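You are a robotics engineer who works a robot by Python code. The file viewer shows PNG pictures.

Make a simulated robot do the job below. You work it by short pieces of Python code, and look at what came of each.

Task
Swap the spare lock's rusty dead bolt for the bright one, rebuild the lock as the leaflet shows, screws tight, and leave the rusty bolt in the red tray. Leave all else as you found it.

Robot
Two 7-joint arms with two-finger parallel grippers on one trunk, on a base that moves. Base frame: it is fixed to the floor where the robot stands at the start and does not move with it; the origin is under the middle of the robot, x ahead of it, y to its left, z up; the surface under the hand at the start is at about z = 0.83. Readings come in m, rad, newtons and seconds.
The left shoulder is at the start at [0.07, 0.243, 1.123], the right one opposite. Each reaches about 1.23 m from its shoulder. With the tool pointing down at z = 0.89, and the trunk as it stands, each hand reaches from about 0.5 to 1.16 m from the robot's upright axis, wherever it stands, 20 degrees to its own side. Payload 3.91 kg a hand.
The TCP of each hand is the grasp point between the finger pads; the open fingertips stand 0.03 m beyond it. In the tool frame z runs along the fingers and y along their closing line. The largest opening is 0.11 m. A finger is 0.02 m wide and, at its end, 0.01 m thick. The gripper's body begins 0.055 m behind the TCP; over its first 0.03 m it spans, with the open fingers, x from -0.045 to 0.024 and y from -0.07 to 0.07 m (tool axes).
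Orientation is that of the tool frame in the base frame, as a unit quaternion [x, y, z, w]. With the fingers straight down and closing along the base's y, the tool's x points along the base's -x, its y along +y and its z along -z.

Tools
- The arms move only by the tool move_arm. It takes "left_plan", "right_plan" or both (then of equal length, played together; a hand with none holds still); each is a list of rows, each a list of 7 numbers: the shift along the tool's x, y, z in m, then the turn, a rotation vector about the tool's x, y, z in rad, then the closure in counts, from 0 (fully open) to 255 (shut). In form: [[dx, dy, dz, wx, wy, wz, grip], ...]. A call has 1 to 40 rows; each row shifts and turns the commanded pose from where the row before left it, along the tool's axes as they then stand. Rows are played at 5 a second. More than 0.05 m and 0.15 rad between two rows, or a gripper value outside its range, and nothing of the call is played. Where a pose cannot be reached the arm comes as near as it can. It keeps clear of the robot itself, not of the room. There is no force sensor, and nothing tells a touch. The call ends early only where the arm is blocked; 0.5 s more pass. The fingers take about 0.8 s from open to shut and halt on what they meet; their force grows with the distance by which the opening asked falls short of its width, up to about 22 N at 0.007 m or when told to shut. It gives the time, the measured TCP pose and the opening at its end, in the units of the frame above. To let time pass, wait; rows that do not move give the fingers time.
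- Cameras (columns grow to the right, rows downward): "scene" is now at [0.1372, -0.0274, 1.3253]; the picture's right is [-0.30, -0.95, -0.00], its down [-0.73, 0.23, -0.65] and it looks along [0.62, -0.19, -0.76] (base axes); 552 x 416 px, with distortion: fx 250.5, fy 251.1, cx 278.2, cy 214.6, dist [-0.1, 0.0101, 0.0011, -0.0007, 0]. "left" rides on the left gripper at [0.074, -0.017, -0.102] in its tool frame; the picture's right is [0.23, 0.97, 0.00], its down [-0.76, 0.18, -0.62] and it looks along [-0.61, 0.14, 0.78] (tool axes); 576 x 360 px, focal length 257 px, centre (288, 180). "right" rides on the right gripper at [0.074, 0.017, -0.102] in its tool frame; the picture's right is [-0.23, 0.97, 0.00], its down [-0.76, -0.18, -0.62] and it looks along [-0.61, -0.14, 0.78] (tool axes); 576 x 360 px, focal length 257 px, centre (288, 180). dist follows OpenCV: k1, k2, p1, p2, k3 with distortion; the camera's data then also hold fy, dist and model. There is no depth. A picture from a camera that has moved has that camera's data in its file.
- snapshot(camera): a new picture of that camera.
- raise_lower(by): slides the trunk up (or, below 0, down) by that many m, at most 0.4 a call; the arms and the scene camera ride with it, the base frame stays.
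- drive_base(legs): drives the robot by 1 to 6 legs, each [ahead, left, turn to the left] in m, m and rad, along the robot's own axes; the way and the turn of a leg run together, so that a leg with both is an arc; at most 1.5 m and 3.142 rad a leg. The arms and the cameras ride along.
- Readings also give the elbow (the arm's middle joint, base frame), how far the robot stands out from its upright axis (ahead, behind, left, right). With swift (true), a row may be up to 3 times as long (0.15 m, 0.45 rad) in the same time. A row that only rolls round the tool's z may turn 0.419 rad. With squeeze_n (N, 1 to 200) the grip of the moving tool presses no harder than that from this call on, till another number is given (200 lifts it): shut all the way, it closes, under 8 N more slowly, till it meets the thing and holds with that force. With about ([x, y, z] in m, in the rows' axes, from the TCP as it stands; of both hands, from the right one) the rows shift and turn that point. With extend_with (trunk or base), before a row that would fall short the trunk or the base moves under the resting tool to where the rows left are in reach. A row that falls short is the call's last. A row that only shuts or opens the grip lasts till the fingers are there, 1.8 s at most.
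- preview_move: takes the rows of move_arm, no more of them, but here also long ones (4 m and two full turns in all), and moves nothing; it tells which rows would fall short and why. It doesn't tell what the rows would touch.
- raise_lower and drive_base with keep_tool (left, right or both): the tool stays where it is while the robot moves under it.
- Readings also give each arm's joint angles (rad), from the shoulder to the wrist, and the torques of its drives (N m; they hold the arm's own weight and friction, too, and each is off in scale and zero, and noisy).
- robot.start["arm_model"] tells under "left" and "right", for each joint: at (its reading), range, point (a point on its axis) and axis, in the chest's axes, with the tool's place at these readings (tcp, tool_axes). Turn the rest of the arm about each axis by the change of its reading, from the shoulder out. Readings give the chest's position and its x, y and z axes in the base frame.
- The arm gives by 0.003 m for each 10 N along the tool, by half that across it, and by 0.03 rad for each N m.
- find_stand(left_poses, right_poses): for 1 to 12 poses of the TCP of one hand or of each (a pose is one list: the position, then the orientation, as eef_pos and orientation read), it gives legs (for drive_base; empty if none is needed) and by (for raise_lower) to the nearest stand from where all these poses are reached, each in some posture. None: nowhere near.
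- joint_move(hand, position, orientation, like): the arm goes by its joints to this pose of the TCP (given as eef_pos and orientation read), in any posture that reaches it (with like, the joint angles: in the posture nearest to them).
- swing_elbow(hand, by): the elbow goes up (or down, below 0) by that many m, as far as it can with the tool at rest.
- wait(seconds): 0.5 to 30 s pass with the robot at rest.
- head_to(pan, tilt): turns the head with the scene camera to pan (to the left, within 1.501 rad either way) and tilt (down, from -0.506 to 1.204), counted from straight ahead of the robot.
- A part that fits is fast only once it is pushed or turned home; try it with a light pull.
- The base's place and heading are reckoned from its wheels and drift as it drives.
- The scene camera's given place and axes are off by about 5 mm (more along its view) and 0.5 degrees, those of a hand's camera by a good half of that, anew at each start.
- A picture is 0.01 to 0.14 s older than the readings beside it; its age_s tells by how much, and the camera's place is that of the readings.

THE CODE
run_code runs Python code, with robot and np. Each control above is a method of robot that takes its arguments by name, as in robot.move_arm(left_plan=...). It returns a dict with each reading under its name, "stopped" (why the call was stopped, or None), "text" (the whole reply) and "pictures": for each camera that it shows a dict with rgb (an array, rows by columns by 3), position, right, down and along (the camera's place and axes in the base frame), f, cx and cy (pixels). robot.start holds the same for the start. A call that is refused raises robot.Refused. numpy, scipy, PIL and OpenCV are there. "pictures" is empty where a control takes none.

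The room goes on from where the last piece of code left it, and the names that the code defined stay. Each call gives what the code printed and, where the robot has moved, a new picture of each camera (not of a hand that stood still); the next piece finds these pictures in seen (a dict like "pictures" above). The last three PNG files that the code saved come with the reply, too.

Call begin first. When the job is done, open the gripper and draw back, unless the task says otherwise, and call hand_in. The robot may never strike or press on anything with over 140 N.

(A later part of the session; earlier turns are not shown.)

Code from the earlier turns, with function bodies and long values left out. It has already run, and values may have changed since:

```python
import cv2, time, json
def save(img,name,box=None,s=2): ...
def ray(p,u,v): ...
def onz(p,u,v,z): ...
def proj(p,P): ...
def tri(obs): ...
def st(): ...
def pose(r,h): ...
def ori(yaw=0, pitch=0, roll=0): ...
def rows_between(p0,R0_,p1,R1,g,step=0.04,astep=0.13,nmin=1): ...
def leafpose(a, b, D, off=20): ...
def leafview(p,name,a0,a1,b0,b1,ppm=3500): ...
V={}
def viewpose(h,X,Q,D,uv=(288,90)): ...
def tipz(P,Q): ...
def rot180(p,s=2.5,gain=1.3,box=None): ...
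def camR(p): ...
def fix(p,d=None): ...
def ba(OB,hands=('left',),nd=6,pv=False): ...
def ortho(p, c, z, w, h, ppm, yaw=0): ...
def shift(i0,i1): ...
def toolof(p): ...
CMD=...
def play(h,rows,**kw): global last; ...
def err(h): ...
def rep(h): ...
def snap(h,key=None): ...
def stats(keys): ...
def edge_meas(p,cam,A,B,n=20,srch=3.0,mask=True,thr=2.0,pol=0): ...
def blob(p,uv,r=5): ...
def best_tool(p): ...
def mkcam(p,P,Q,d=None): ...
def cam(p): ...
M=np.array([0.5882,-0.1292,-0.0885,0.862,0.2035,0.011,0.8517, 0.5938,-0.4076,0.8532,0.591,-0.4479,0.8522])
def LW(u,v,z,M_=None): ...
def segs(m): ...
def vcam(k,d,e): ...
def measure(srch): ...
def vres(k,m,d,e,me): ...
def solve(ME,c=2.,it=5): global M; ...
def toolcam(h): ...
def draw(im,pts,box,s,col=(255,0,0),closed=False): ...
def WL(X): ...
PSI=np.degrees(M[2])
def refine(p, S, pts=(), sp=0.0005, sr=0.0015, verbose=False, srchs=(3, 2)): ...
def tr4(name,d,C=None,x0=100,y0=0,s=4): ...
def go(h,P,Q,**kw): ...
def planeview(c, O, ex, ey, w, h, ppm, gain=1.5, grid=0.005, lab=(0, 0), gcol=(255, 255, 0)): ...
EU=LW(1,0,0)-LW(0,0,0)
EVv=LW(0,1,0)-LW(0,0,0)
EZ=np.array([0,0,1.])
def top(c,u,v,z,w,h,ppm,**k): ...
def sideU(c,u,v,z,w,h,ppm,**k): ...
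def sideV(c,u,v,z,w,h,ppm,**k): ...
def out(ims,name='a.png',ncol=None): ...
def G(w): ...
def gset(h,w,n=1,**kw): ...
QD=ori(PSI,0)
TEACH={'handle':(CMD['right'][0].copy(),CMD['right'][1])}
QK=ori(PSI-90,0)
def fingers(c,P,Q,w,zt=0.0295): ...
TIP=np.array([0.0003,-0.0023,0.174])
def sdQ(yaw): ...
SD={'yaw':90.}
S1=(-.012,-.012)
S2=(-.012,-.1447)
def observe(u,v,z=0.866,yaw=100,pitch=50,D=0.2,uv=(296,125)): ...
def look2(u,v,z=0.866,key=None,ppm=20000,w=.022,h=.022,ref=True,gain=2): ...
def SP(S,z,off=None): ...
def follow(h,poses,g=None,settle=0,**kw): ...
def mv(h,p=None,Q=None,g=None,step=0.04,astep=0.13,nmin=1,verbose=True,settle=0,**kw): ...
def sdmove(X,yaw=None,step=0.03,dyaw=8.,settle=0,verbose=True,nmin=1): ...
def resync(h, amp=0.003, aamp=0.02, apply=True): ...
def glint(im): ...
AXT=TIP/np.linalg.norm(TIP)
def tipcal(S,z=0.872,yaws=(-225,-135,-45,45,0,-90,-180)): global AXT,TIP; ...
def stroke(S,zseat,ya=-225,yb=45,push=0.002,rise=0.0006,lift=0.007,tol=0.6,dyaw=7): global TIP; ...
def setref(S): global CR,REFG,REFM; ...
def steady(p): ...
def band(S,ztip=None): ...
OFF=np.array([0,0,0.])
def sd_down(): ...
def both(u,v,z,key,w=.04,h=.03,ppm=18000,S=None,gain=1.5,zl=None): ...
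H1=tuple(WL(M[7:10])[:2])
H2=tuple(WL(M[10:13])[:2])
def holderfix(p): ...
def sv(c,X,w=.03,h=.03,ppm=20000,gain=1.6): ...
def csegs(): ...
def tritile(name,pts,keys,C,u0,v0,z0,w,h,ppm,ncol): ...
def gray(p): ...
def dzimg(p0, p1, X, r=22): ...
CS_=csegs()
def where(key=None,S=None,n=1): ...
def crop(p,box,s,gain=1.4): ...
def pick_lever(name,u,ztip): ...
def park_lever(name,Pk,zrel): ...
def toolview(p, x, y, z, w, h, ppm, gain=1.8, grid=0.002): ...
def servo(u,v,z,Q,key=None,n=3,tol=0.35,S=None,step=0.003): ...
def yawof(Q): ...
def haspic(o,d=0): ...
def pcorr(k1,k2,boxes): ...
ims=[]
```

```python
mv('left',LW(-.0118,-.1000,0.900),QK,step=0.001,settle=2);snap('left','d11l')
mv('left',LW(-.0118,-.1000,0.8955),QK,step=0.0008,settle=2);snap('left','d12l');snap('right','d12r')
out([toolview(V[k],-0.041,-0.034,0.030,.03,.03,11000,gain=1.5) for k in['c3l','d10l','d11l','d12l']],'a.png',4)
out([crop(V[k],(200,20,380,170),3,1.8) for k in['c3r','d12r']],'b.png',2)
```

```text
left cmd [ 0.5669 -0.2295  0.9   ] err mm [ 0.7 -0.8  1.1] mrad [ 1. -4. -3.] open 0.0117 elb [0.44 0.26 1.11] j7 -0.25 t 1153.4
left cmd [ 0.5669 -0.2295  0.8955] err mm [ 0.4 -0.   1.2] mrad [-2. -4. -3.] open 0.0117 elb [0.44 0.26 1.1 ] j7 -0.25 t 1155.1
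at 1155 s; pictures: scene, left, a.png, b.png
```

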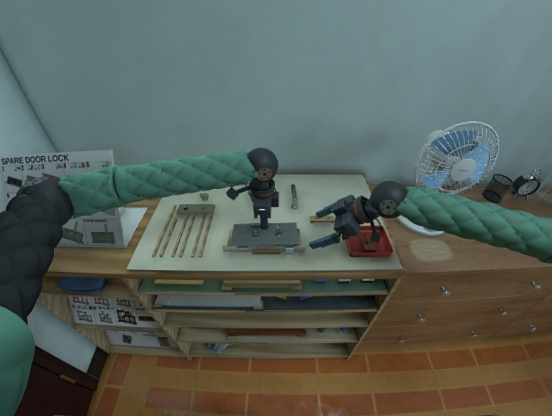

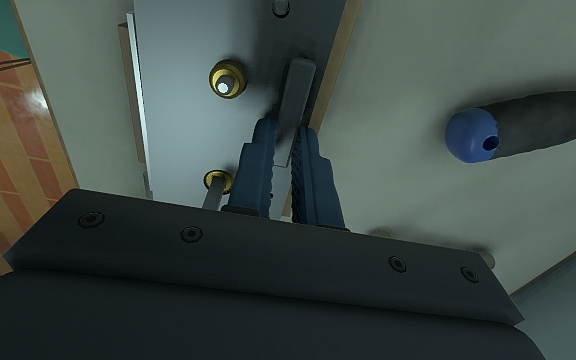

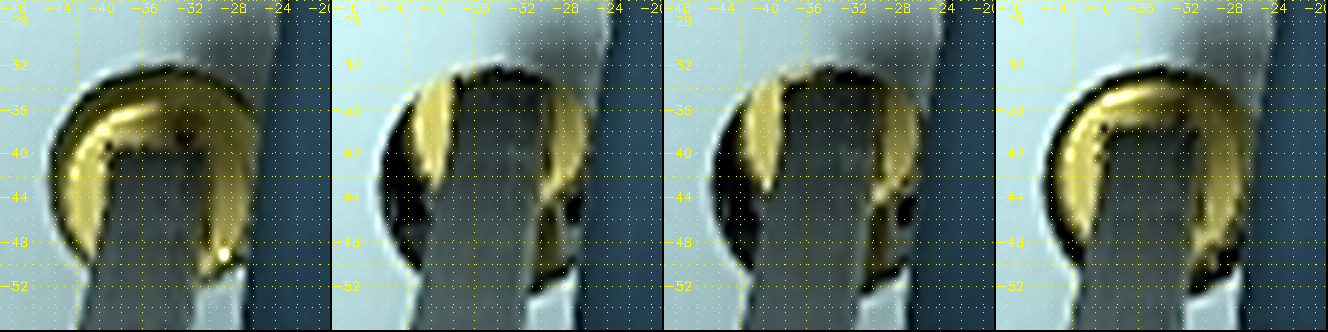

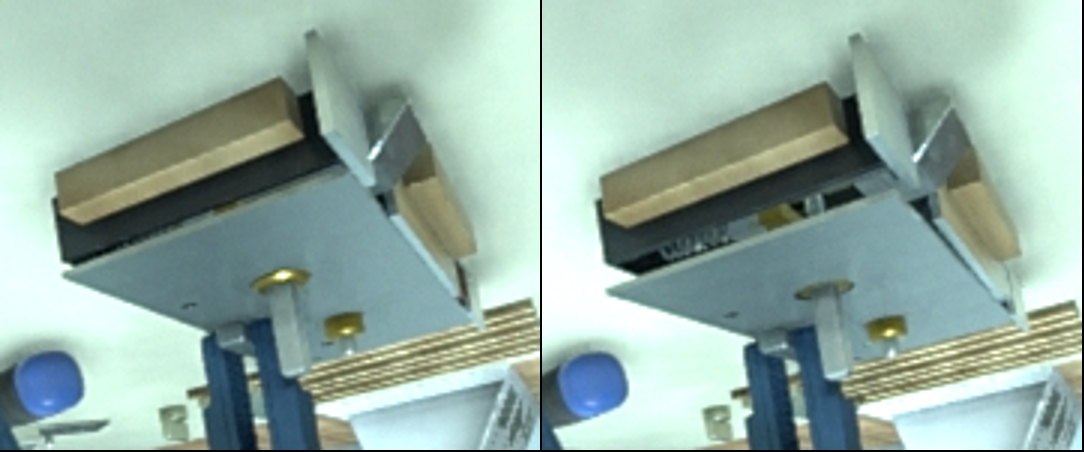

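```python
mv('left',LW(-.0120,-.1000,0.8925),QK,step=0.0008,settle=2);snap('left','d13l');snap('right','d13r')
if err('left')[0][2]<3:
    mv('left',LW(-.0120,-.1000,0.8895),QK,step=0.0008,settle=2)
snap('left','d14l');snap('right','d14r')
out([crop(V[k],(195,0,305,210),4,1.8) for k in['c2l','d13l','d14l']],'a.png',3)
out([crop(V[k],(200,20,380,170),3,1.8) for k in['c2r','d13r','d14r']],'b.png',3)
```

```text
left cmd [ 0.5667 -0.2294  0.8925] err mm [1.3 0.  2.5] mrad [ 9. -2. -3.] open 0.0117 elb [0.44 0.26 1.11] j7 -0.25 t 1156.4
left cmd [ 0.5667 -0.2294  0.8895] err mm [-0.4 -0.9  2.1] mrad [ 5. -0. -4.] open 0.0117 elb [0.44 0.26 1.11] j7 -0.26 t 1157.7
at 1158 s; pictures: scene, left, a.png, b.png
```

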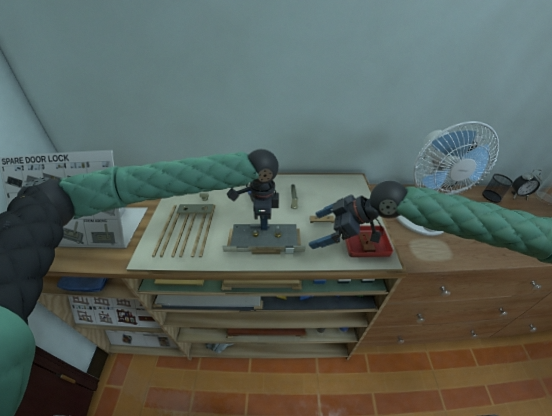

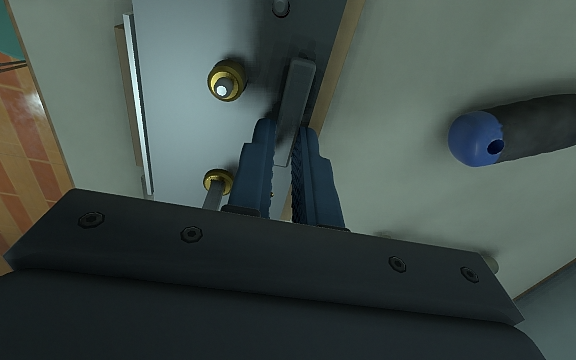

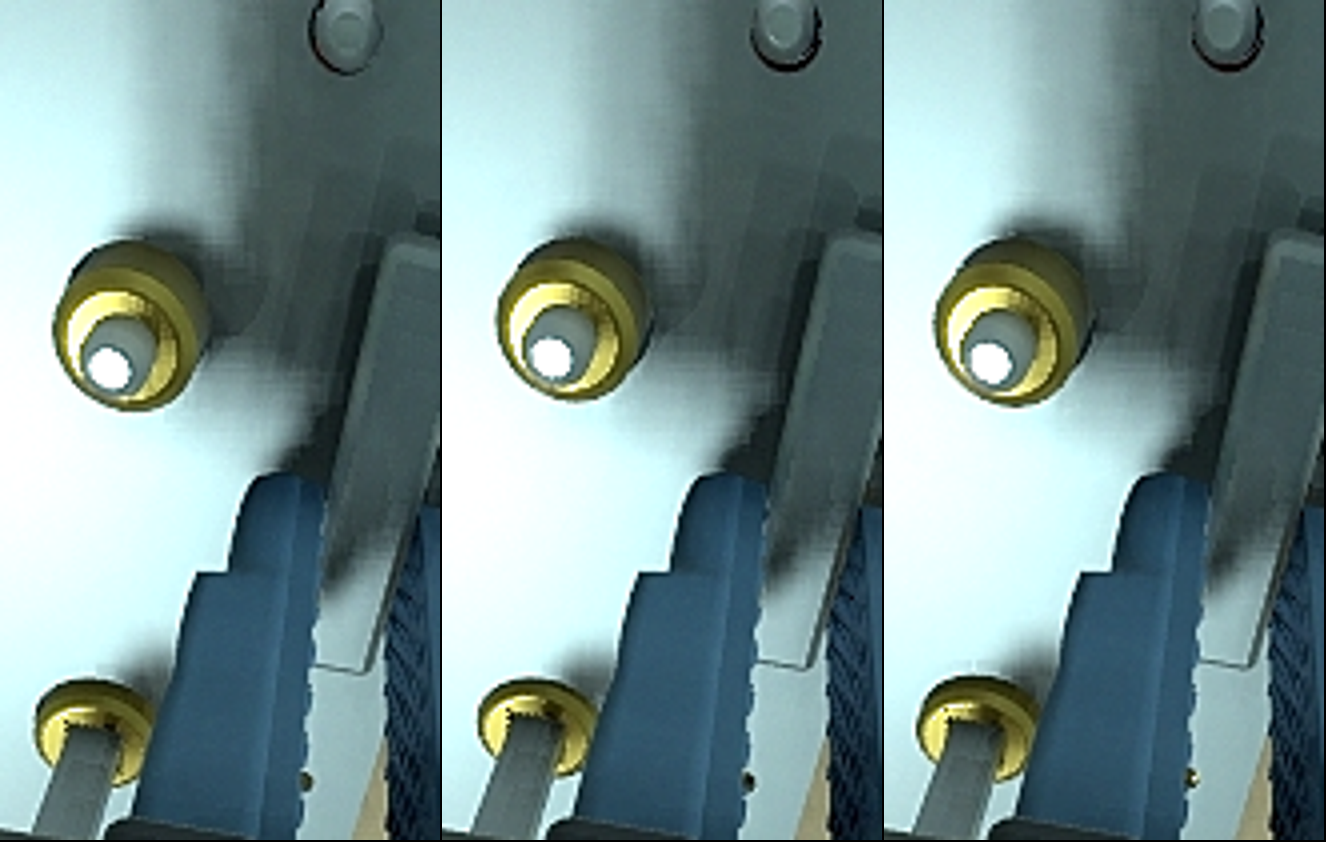

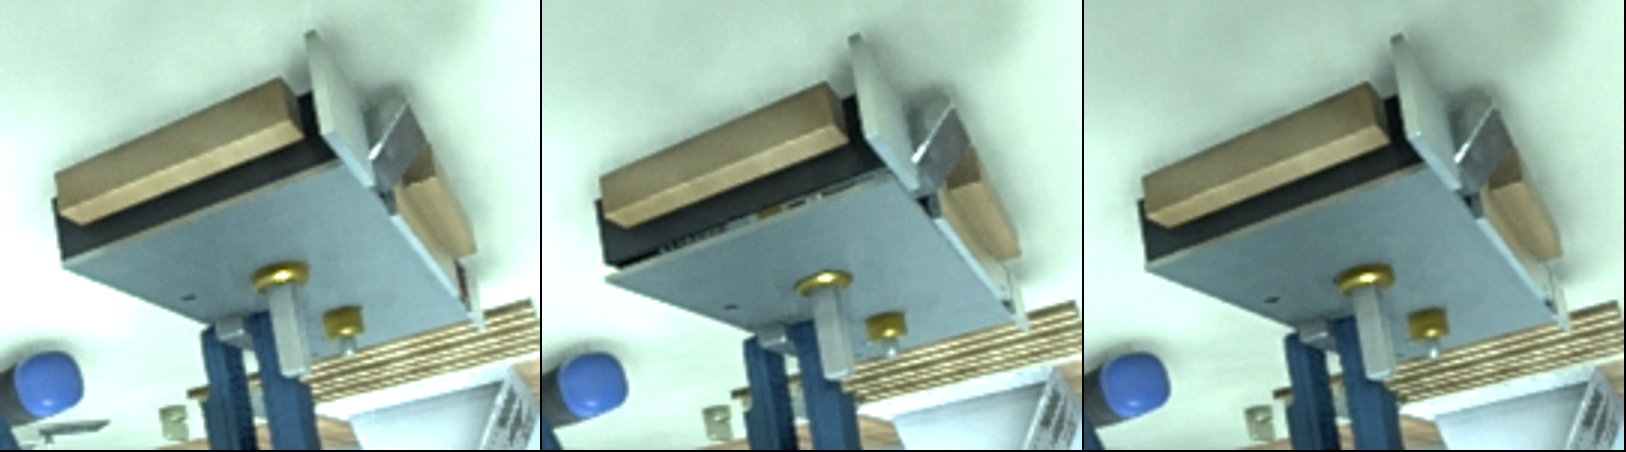

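```python
mv('left',LW(-.0124,-.0997,0.8905),QK,step=0.0008,settle=2);snap('left','d15l')
gset('left',0.024,2);snap('left','d16l')
mv('left',CMD['left'][0]+[0,0,0.03],step=0.005)
go('left',LW(-.012,-.1,0.96),QK)
out([crop(V[k],(195,0,305,210),4,1.8) for k in['c1l','d15l','d16l']],'a.png',3)
ims=[]
for nm,S in(('S2',S2),('S1',S1)):
    Q=ori(PSI-13,22);P=viewpose('left',LW(S[0],S[1],0.861),Q,0.17,(288,88));print(nm,WL(P),tipz(P,Q))
```

```text
left cmd [ 0.5663 -0.2291  0.8905] err mm [ 0.2 -1.1  2.2] mrad [ 2.  0. -4.] open 0.0117 elb [0.44 0.26 1.11] j7 -0.25 t 1158.6
left opening 0.0239 None
left cmd [ 0.5663 -0.2291  0.9205] err mm [-0.6 -1.   1. ] mrad [ 2.  0. -4.] open 0.0239 elb [0.45 0.26 1.12] j7 -0.25 t 1161.2
left cmd [ 0.5667 -0.2294  0.96  ] err mm [ 0.4 -1.6  0.8] mrad [ 2.  0. -4.] open 0.0239 elb [0.45 0.26 1.14] j7 -0.24 t 1162.0
S2 [-0.0144 -0.1395  0.9219] 0.8903027552962856
S1 [-0.0144 -0.0068  0.9219] 0.8903027552962856
at 1162 s; pictures: scene, left, a.png
```

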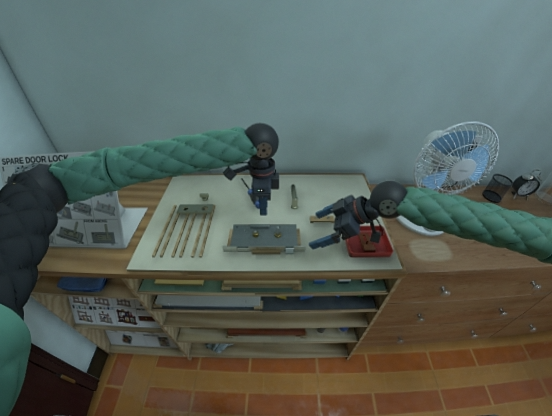

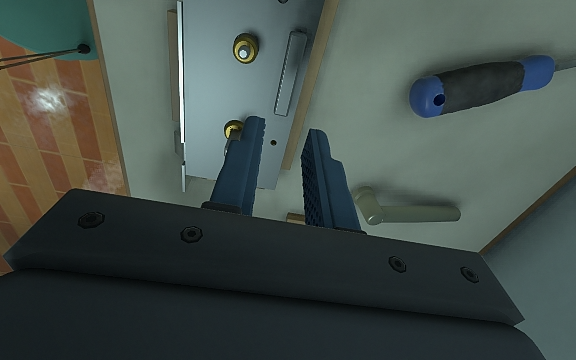

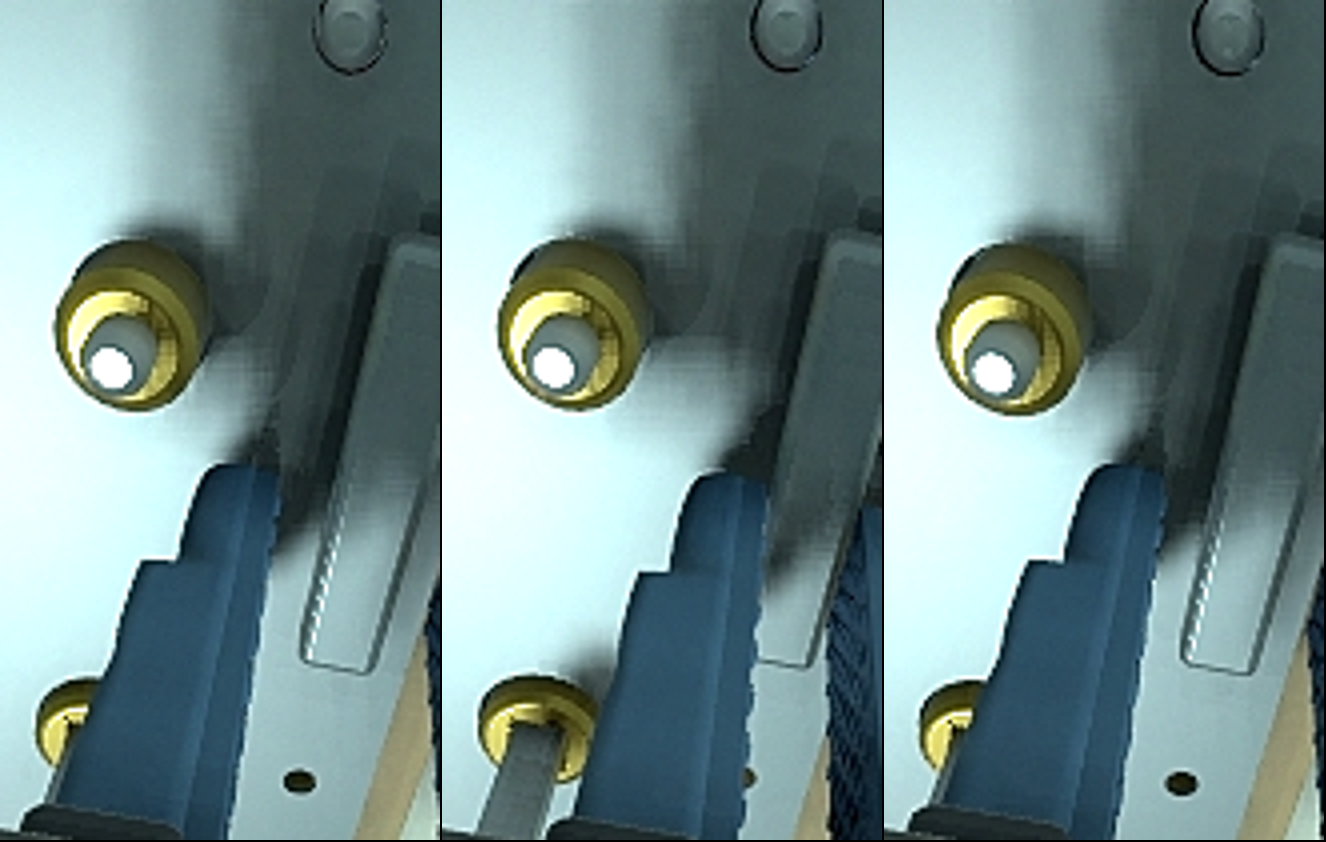

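```python
ims=[]
for nm,S in(('S2',S2),('S1',S1)):
    Q=ori(PSI-13,22);P=viewpose('left',LW(S[0],S[1],0.861),Q,0.18,(288,88))
    if nm=='S2':go('left',P+[0,0,0.03],Q)
    go('left',P,Q,settle=2,step=0.03);c,w=where('hole'+nm,segs(M));print('cam',WL(c['position']))
    ims.append(top(c,S[0],S[1],.861,.03,.03,14000,gain=2.2))
out(ims,'a.png')
```

```text
left cmd [ 0.5543 -0.2672  0.9595] err mm [ 0.6 -0.8  0. ] mrad [-2.  1.  7.] open 0.0239 elb [0.44 0.25 1.08] j7 1.22 t 1164.6
left cmd [ 0.5543 -0.2672  0.9295] err mm [ 0.6 -0.3  0. ] mrad [-2. -1.  1.] open 0.0239 elb [0.43 0.25 1.06] j7 1.21 t 1165.4
tool [ -21.2 -138.9  929.9] cmd [ -20.9 -138.7  929.5] read [ -20.2 -139.   929.5]
cam [-0.1269 -0.1298  0.9979]
left cmd [ 0.5664 -0.135   0.9295] err mm [-0.3 -0.3 -0.7] mrad [-1.  1.  1.] open 0.0239 elb [0.36 0.37 1.08] j7 1.07 t 1167.0
tool [-21.7  -5.9 929.9] cmd [-20.9  -6.  929.5] read [-21.2  -6.3 928.8]
cam [-0.1273  0.0035  0.998 ]
at 1167 s; pictures: scene, left, a.png
```

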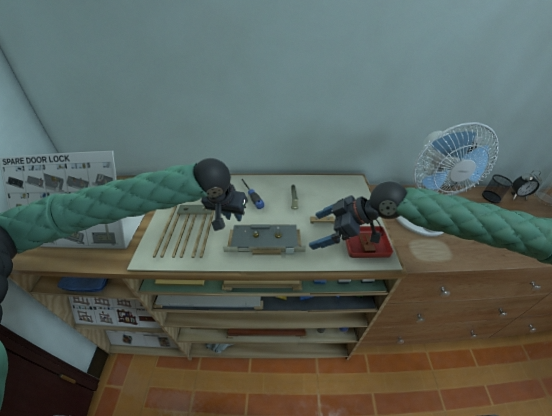

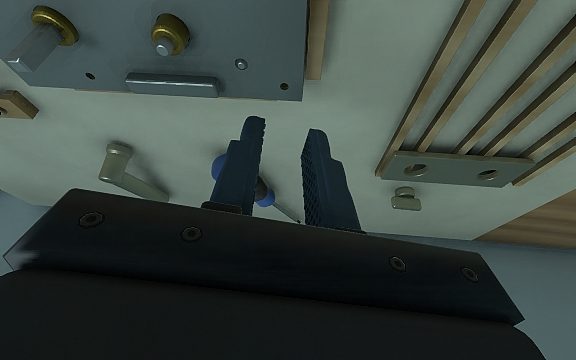

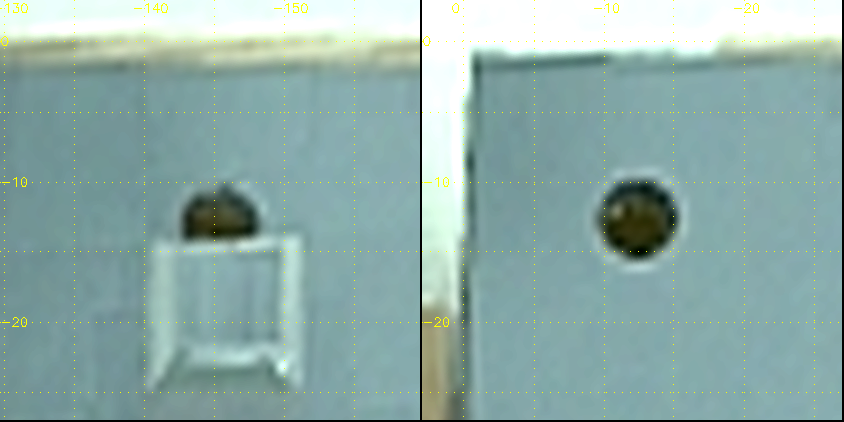

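```python
ims=[]
for nm,S in(('S1',S1),('S2',S2)):
    Q=ori(PSI-13,-20);P=viewpose('left',LW(S[0],S[1],0.861),Q,0.19,(288,88));print(WL(P),tipz(P,Q))
    if nm=='S1':go('left',P+[0,0,0.03],Q)
    go('left',P,Q,settle=2,step=0.03);c,w=where('hole'+nm,segs(M));print('cam',WL(c['position']))
    ims.append(top(c,S[0],S[1],.861,.03,.03,14000,gain=2.2))
out(ims,'a.png')
```

```text
[ 0.0264 -0.0177  0.9285] 0.8969031677685639
left cmd [ 0.6124 -0.151   0.9585] err mm [ 0.4 -1.3  0.3] mrad [-1.  1.  0.] open 0.0239 elb [0.44 0.28 1.13] j7 0.90 t 1169.4
left cmd [ 0.6124 -0.151   0.9285] err mm [-0.1 -0.4 -0.2] mrad [-1.  1.  0.] open 0.0239 elb [0.44 0.28 1.13] j7 0.88 t 1170.9
tool [ 26.4 -17.5 928.8] cmd [ 26.4 -17.8 928.5] read [ 26.3 -18.1 928.3]
cam [-0.0085 -0.0246  1.0497]
[ 0.0264 -0.1504  0.9285] 0.8969031677685639
left cmd [ 0.6002 -0.2832  0.9285] err mm [0.2 0.9 0.9] mrad [-1.  1.  0.] open 0.0239 elb [0.48 0.17 1.12] j7 1.00 t 1172.6
tool [  26.1 -149.7  929.2] cmd [  26.3 -150.5  928.5] read [  26.4 -149.6  929.4]
cam [-0.0089 -0.157   1.0501]
at 1173 s; pictures: scene, left, a.png
```

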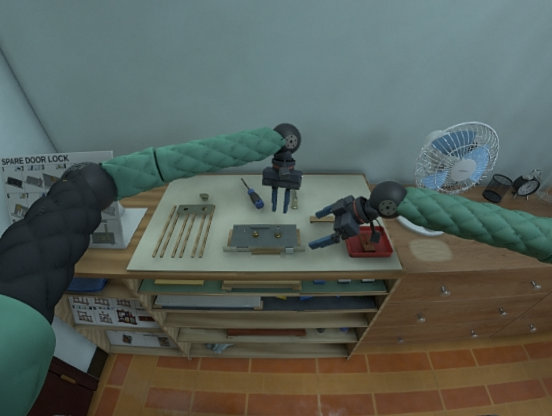

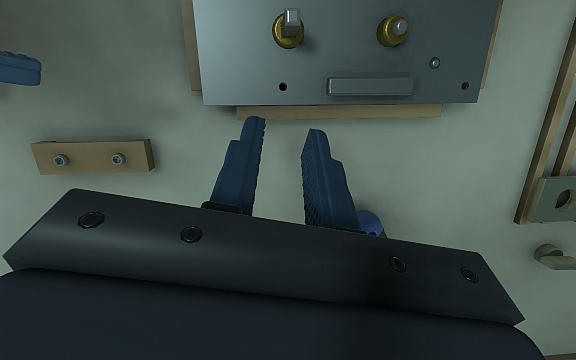

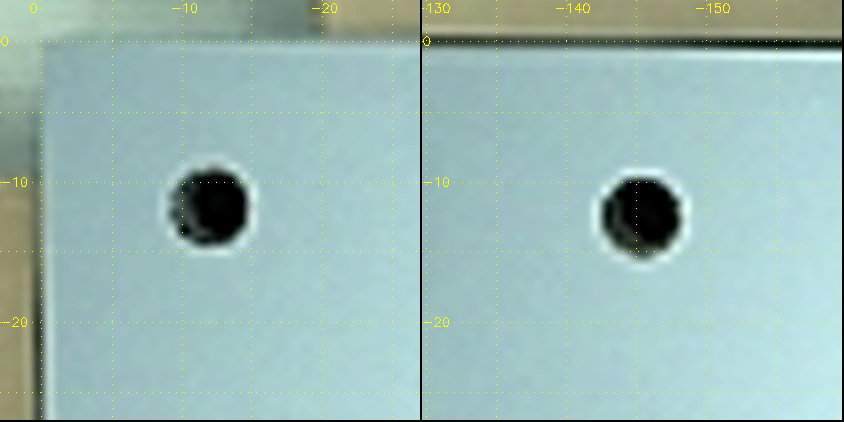

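```python
ims=[]
for nm,S in(('S1',S1),('S2',S2)):
    c=refine(V['hole'+nm],segs(M));ims.append(top(c,S[0],S[1],.861,.012,.012,30000,gain=8))
out(ims,'a.png')
print(OFF,SD,TIP,AXT)
for k in['H1','H2']:print(k,WL(TEACH[k][0])*1000)
print(H1,H2,S1,S2)
```

```text
[0. 0. 0.] {'yaw': 0} [-0.0033  0.0003  0.1712] [-0.0191  0.0016  0.9998]
H1 [  37.345  -270.4013  881.236 ]
H2 [  38.0403 -310.7014  881.1529]
(np.float64(0.03698769164778823), np.float64(-0.27032296137689865)) (np.float64(0.03705061623994126), np.float64(-0.310418055654458)) (-0.012, -0.012) (-0.012, -0.1447)
at 1173 s; pictures: a.png
```

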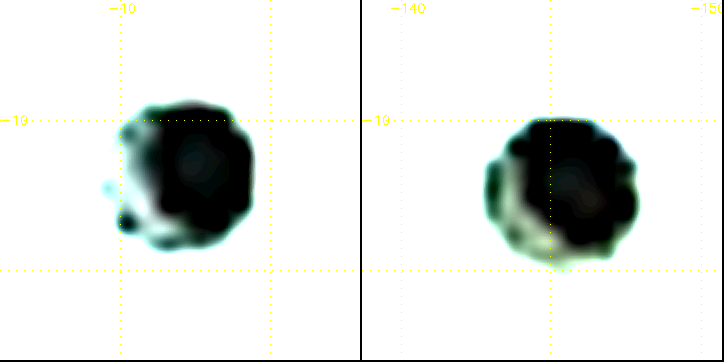

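```python
go('left',LW(.0,-.12,0.97),QD,g=G(0.024))
Pb,Qb=V['q5r']['cmd']
go('right',CMD['right'][0]+[0,0,0.04],CMD['right'][1])
go('right',Pb+[0,0,0.05],Qb)
go('right',Pb,Qb,step=0.015,settle=1)
go('left',LW(H2[0],H2[1],0.95),QD)
resync('left')
go('left',LW(H2[0],H2[1],0.892),QD,step=0.012,settle=2);snap('left','s1l');snap('right','s1r')
out([toolview(V['s1l'],0,0,0.037,.04,.03,12000),crop(V['s1r'],(236,85,356,175),4,1.6),toolview(V['q5l'],0,0,0.037,.04,.03,12000),crop(V['q5r'],(236,85,356,175),4,1.6)],'a.png',2)
```

```text
left cmd [ 0.5768 -0.2505  0.97  ] err mm [-0.5 -1.4  0.9] mrad [ 4. -6. -3.] open 0.0239 elb [0.46 0.24 1.15] j7 1.33 t 1173.8
right cmd [ 0.4815 -0.3873  0.976 ] err mm [-1.5 -0.6 -0.3] mrad [-1. -2.  3.] open 0.1097 elb [ 0.14 -0.93  1.11] j7 -0.25 t 1174.5
right cmd [ 0.4878 -0.4719  0.9652] err mm [-0.4  0.2  0.4] mrad [ 3. -0.  3.] open 0.1097 elb [ 0.09 -0.95  1.11] j7 0.82 t 1176.9
right cmd [ 0.4878 -0.472   0.9151] err mm [-1.3 -0.7 -0.7] mrad [ 3. -0.  3.] open 0.1097 elb [ 0.09 -0.95  1.09] j7 0.83 t 1178.1
left cmd [ 0.5963 -0.4434  0.95  ] err mm [ 1.6 -1.9  0.1] mrad [ 2.  2. -1.] open 0.0239 elb [0.5  0.05 1.13] j7 1.37 t 1180.3
left resync [ 0.4 -0.4  1.   0.7 -1.5  0.4] sd [0.5 0.3 0.4 1.9 2.1 3.5]
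left cmd [ 0.5962 -0.4435  0.892 ] err mm [-0.5  1.4 -0.2] mrad [-2. -0.  3.] open 0.0239 elb [0.49 0.05 1.1 ] j7 1.36 t 1188.3
at 1188 s; pictures: scene, right, left, a.png
```

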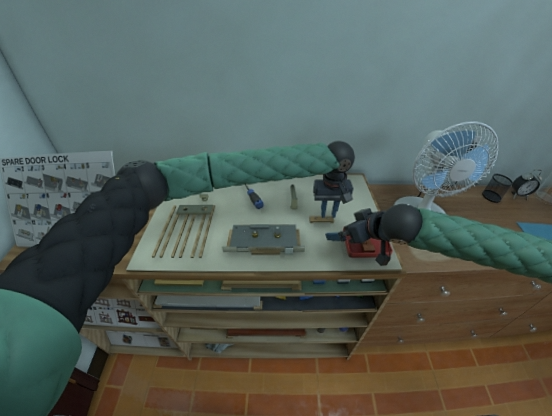

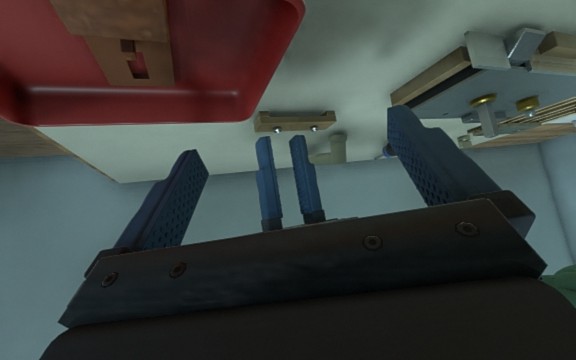

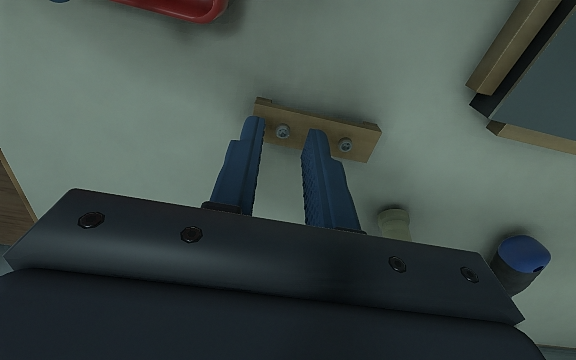

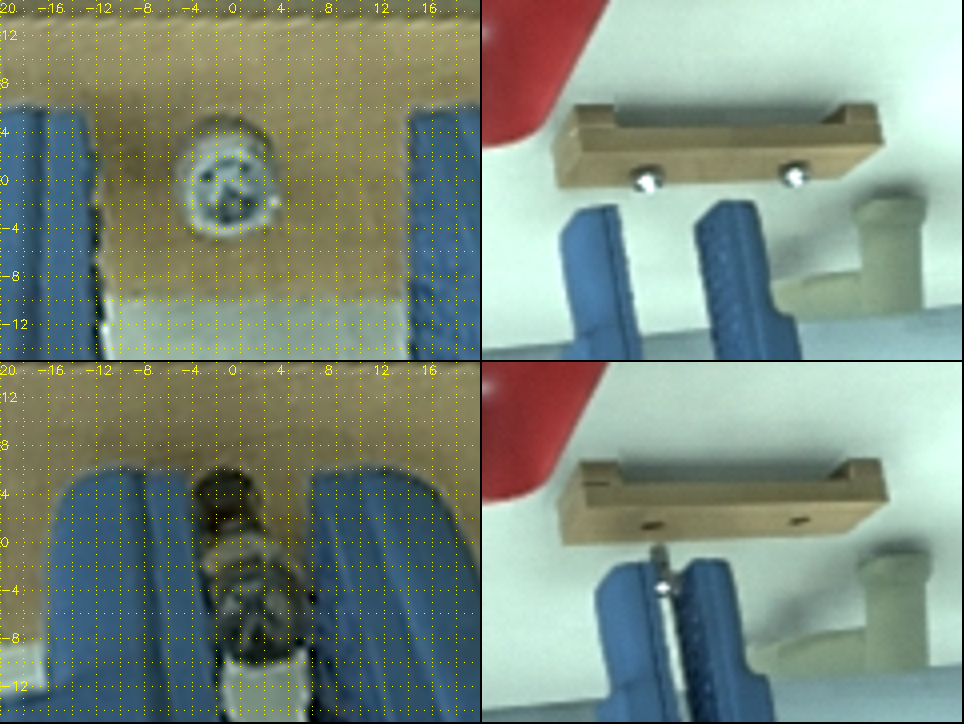

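```python
go('left',LW(H2[0]+.0003,H2[1]-.0009,0.8822),QD,g=G(0.018),step=0.002,settle=2);snap('left','s2l');snap('right','s2r')
out([toolview(V['s2l'],0,0,0.0272,.03,.024,16000),crop(V['s2r'],(236,85,356,175),4,1.6),toolview(V['q7l'],0,0,0.0262,.03,.024,16000)],'a.png',3)
```

```text
left cmd [ 0.5964 -0.4444  0.8822] err mm [-0.2  0.4 -0.9] mrad [0. 2. 3.] open 0.0178 elb [0.49 0.05 1.1 ] j7 1.36 t 1189.8
at 1190 s; pictures: scene, left, a.png
```

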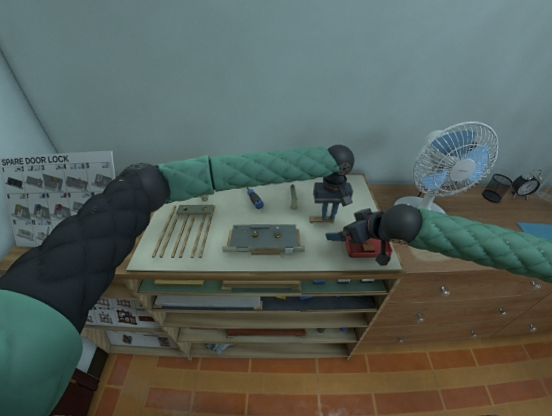

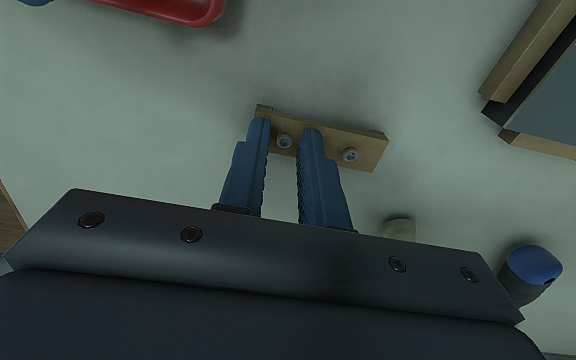

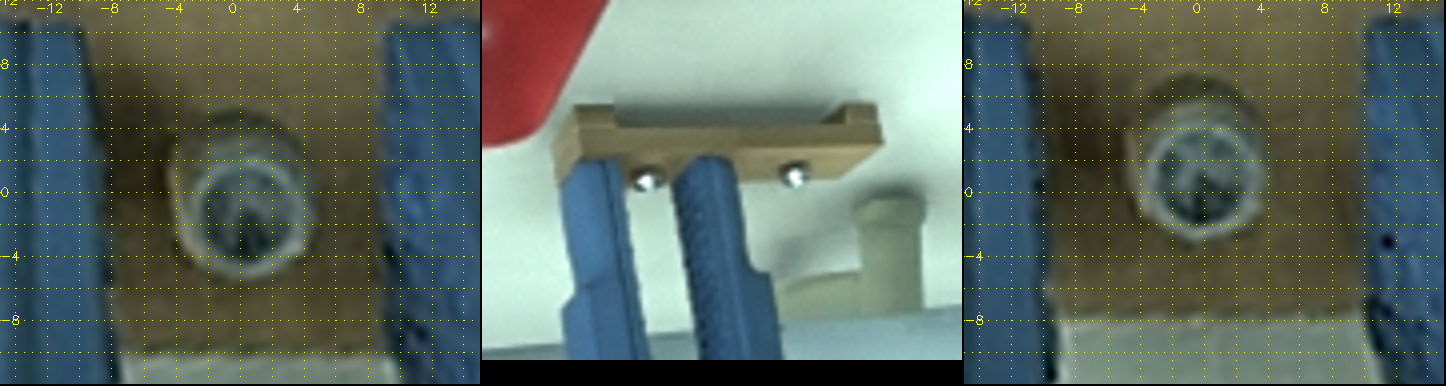

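```python
go('left',LW(H2[0]+.0014,H2[1]-.0007,0.8822),QD,step=0.002,settle=2);snap('left','s3l')
gset('left',None,4,squeeze_n=10);snap('left','s4l')
mv('left',CMD['left'][0]+[0,0,0.016],step=0.0015,settle=2);snap('left','s5l');snap('right','s5r')
out([toolview(V[k],0,0,0.0268,.024,.024,16000,gain=2.4) for k in['s3l','s4l','s5l']]+[crop(V['s5r'],(246,100,326,170),6,1.6)],'a.png',2)
```

```text
left cmd [ 0.5976 -0.4443  0.8822] err mm [-0.2  0.1 -1. ] mrad [0. 2. 3.] open 0.0178 elb [0.49 0.05 1.1 ] j7 1.36 t 1190.5
left opening 0.008 None
left cmd [ 0.5976 -0.4443  0.8982] err mm [-0.4  0.7 -1.2] mrad [2. 4. 1.] open 0.0080 elb [0.49 0.05 1.1 ] j7 1.36 t 1194.8
at 1195 s; pictures: scene, left, a.png
```

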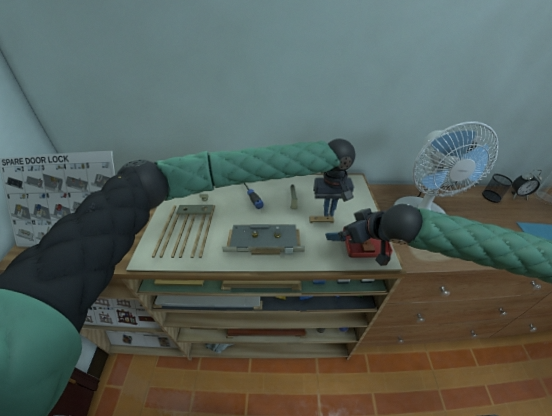

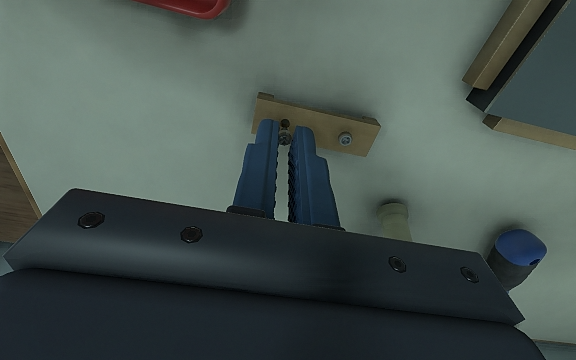

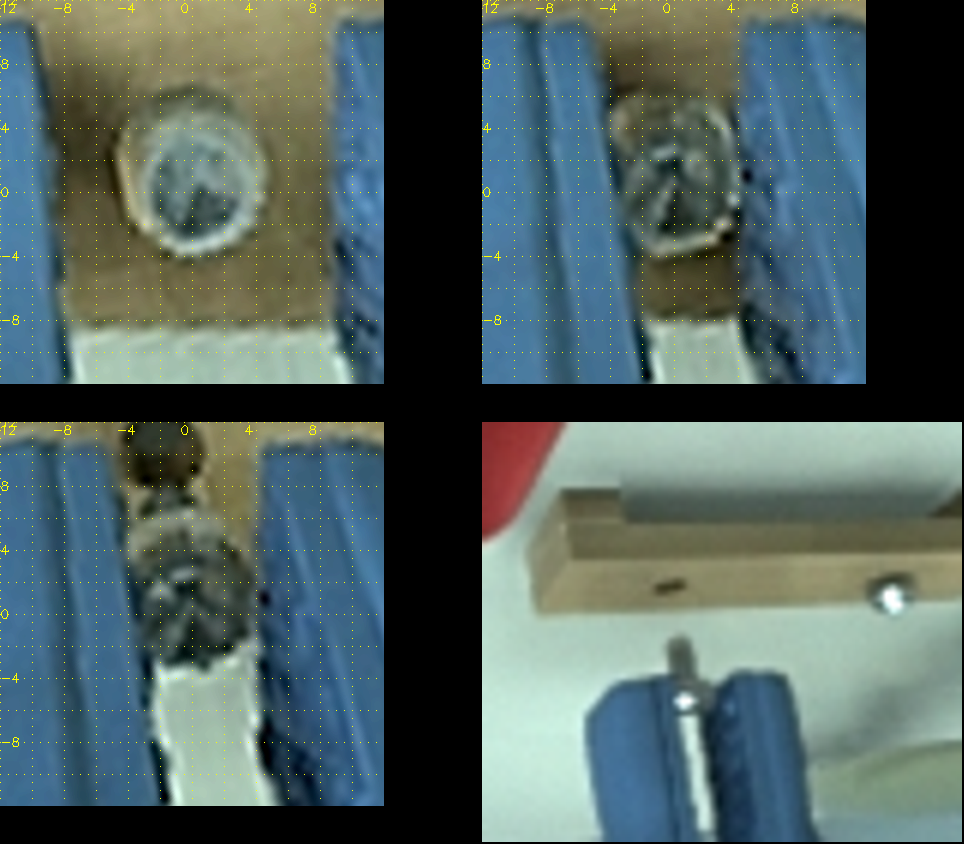

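```python
go('left',np.r_[CMD['left'][0][:2],0.95],QD,step=0.012)
go('left',LW(S2[0],S2[1],0.95),QD,step=0.025)
Pq,Qq=V['q0r']['cmd']
go('right',CMD['right'][0]+[0,0,0.04],CMD['right'][1])
go('right',Pq+[0,-0.02,0.03],Qq)
go('right',Pq,Qq,step=0.015,settle=1)
go('left',LW(S2[0],S2[1],0.906),QD,step=0.008,settle=2)
cl,cr,a=both(S2[0],S2[1],0.870,'s6',w=.03,h=.026,ppm=18000)
out([a,toolview(V['s6l'],0.004,0,0.0268,.024,.026,18000,gain=2.4)],'a.png')
```

```text
left cmd [ 0.5976 -0.4443  0.95  ] err mm [ 0.8  0.3 -0.1] mrad [2. 4. 1.] open 0.0080 elb [0.5  0.05 1.13] j7 1.37 t 1196.2
left cmd [ 0.5626 -0.2739  0.95  ] err mm [-0.1 -0.5  0.8] mrad [0. 2. 1.] open 0.0080 elb [0.46 0.22 1.13] j7 1.37 t 1198.0
right cmd [ 0.4878 -0.472   0.9552] err mm [ 0.2 -0.2 -0.2] mrad [ 3. -0.  3.] open 0.1097 elb [ 0.09 -0.95  1.1 ] j7 0.82 t 1198.7
right cmd [ 0.5389 -0.4154  0.9518] err mm [-1.9  0.3  0.8] mrad [ 4. -4.  6.] open 0.1097 elb [ 0.16 -0.92  1.11] j7 -0.70 t 1200.8
right cmd [ 0.5388 -0.3953  0.9218] err mm [-1.7 -0.5  0.8] mrad [ 3. -6.  6.] open 0.1097 elb [ 0.17 -0.91  1.1 ] j7 -0.69 t 1201.8
left cmd [ 0.5626 -0.2739  0.906 ] err mm [-0.4  0.1 -0.4] mrad [2. 4. 1.] open 0.0080 elb [0.46 0.22 1.11] j7 1.37 t 1203.5
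refine [-0.5  0.9 -0.2 -0.1 -0.   2.2] n 55 med 0.17
tool [ -12.8 -144.   905.5]
at 1204 s; pictures: scene, right, left, a.png
```

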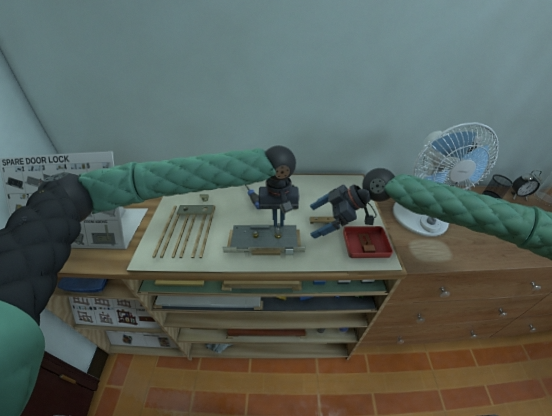

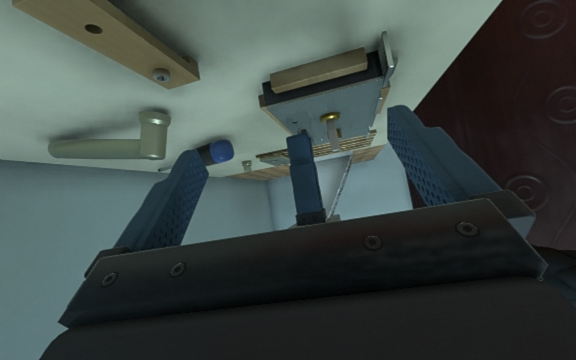

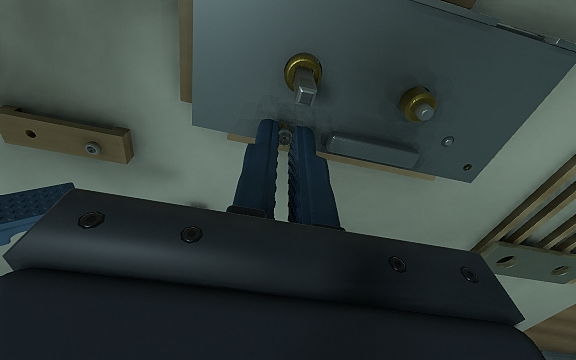

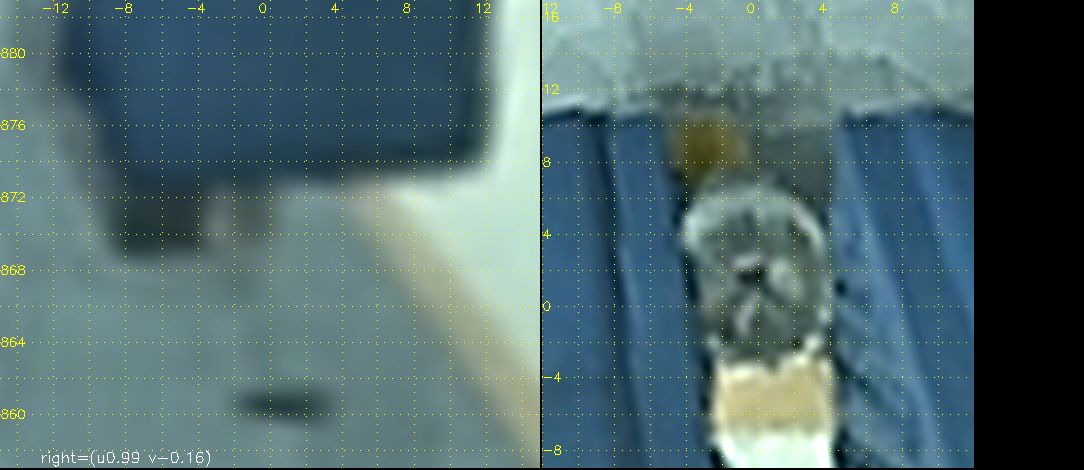

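```python
def rview(X,key,w=.024,h=.02,ppm=18000,gain=1.3):
    p=snap('right',key);c=refine(p,segs(M))
    d=X-c['position'];d[2]=0;d/=np.linalg.norm(d);ex=np.cross(d,EZ)
    return planeview(c,X,ex,EZ,w,h,ppm,lab=(0,X[2],1),gain=gain,grid=.002),ex
ims=[]
X=LW(.03,S2[1],0.91)
for y in(0,-90,-180):
    go('left',X,ori(PSI+y,0),settle=2)
    im,ex=rview(X-[0,0,0.034],'s7r%d'%y);ims.append(im);print(ex@EU,ex@EVv)
go('left',X,ori(PSI-90,0));go('left',X,QD)
out(ims,'a.png')
```

```text
left cmd [ 0.6044 -0.2777  0.91  ] err mm [-0.7  0.6 -1. ] mrad [2. 4. 1.] open 0.0080 elb [0.47 0.21 1.11] j7 1.29 t 1204.6
0.9477109798308381 -0.3191299088272248
left cmd [ 0.6044 -0.2777  0.91  ] err mm [ 0.6 -0.3 -0.2] mrad [-3.  5.  3.] open 0.0080 elb [0.47 0.21 1.14] j7 -0.27 t 1207.6
0.9480687717528417 -0.31806540841005987
left cmd [ 0.6044 -0.2777  0.91  ] err mm [ 1.1 -0.3  0.1] mrad [ 4.  3. -0.] open 0.0080 elb [0.48 0.21 1.17] j7 -1.83 t 1210.7
0.9480781234903208 -0.31803753199751744
left cmd [ 0.6044 -0.2777  0.91  ] err mm [0.1 0.2 0.5] mrad [3. 5. 4.] open 0.0080 elb [0.47 0.21 1.14] j7 -0.26 t 1213.7
left cmd [ 0.6044 -0.2777  0.91  ] err mm [0.4 0.1 0.5] mrad [4. 3. 3.] open 0.0080 elb [0.47 0.21 1.12] j7 1.29 t 1216.7
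at 1217 s; pictures: scene, left, a.png
```

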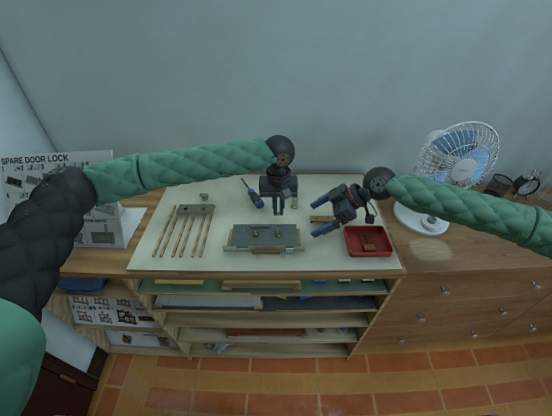

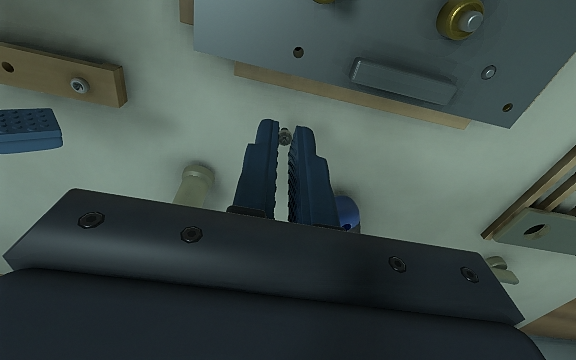

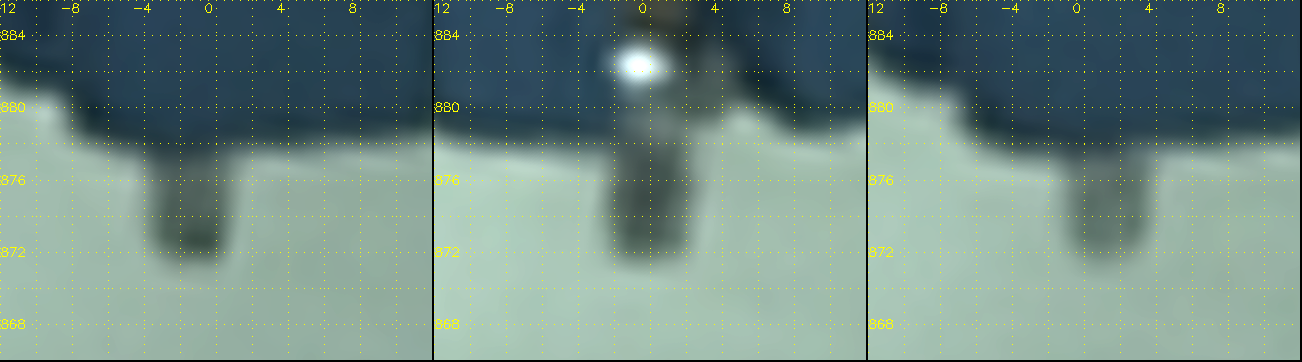

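```python
def enh(im,lo=2,hi=98):
    return im
def scview(S,key,z=0.865):
    pl=snap('left',key+'l');pr=snap('right',key+'r');cl=refine(pl,segs(M));cr=refine(pr,segs(M));print('tool',(WL(cl['tool'][0])*1000).round(1))
    X=LW(S[0],S[1],z);d=X-cr['position'];d[2]=0;d/=np.linalg.norm(d);ex=np.cross(d,EZ)
    c2=dict(cr);c2['rgb']=np.clip((cr['rgb'].astype(float)-25)*2.6,0,255).astype(np.uint8)
    a=planeview(c2,X,ex,EZ,.02,.02,20000,lab=(0,z,1),gain=1,grid=.002)
    cv2.putText(a,'right=(u%.2f v%.2f)'%(ex@EU,ex@EVv),(40,a.shape[0]-6),0,.5,(255,255,255))
    return [a,top(cl,S[0],S[1],.861,.02,.02,20000,gain=2.4)]
go('left',LW(S2[0]+.002,S2[1]-.0011,0.91),QD,step=0.01)
go('left',LW(S2[0]+.002,S2[1]-.0011,0.902),QD,step=0.002,settle=2)
out(scview(S2,'s8'),'a.png')
```

```text
left cmd [ 0.5645 -0.2752  0.91  ] err mm [ 0.8 -0.7 -1.5] mrad [2. 4. 1.] open 0.0080 elb [0.46 0.22 1.11] j7 1.36 t 1218.1
left cmd [ 0.5645 -0.2752  0.902 ] err mm [ 0.3  0.5 -0.1] mrad [4. 3. 1.] open 0.0080 elb [0.46 0.22 1.11] j7 1.36 t 1219.5
tool [ -10.5 -144.7  901.5]
at 1220 s; pictures: scene, left, a.png
```

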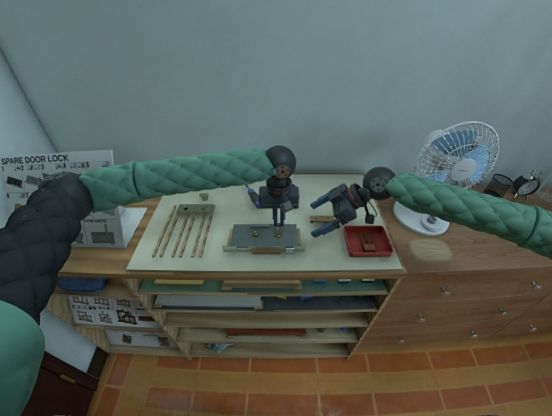

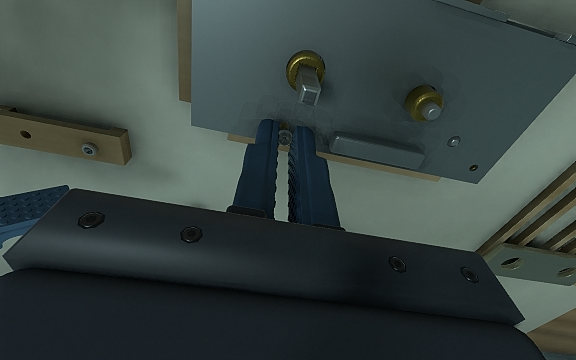

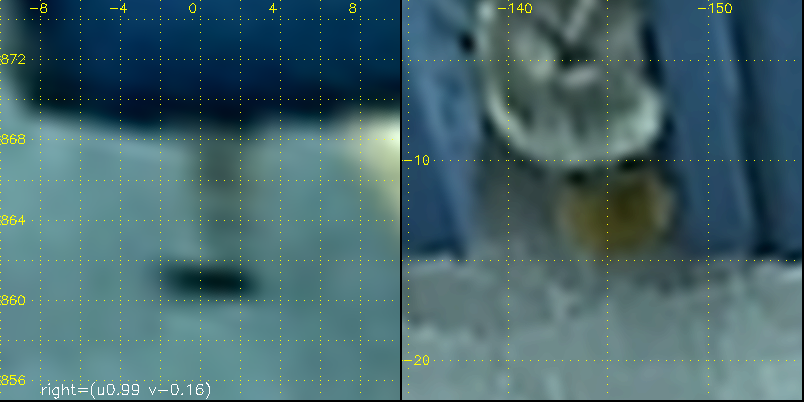

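```python
go('left',LW(-.0106,-.1465,0.902),QD,step=0.002,settle=2)
i0=scview(S2,'s9')
go('left',LW(-.0106,-.1465,0.897),QD,step=0.001,settle=2)
out(i0+scview(S2,'s10'),'a.png',2)
```

```text
left cmd [ 0.5638 -0.2758  0.902 ] err mm [-0.4  0.1 -0.1] mrad [4. 3. 1.] open 0.0080 elb [0.46 0.22 1.11] j7 1.36 t 1220.2
tool [ -10.5 -145.6  902.1]
left cmd [ 0.5638 -0.2758  0.897 ] err mm [ 0.5  0.  -0.6] mrad [4. 3. 1.] open 0.0080 elb [0.46 0.22 1.1 ] j7 1.36 t 1221.9
tool [ -10.5 -145.   896.9]
at 1222 s; pictures: scene, left, a.png
```

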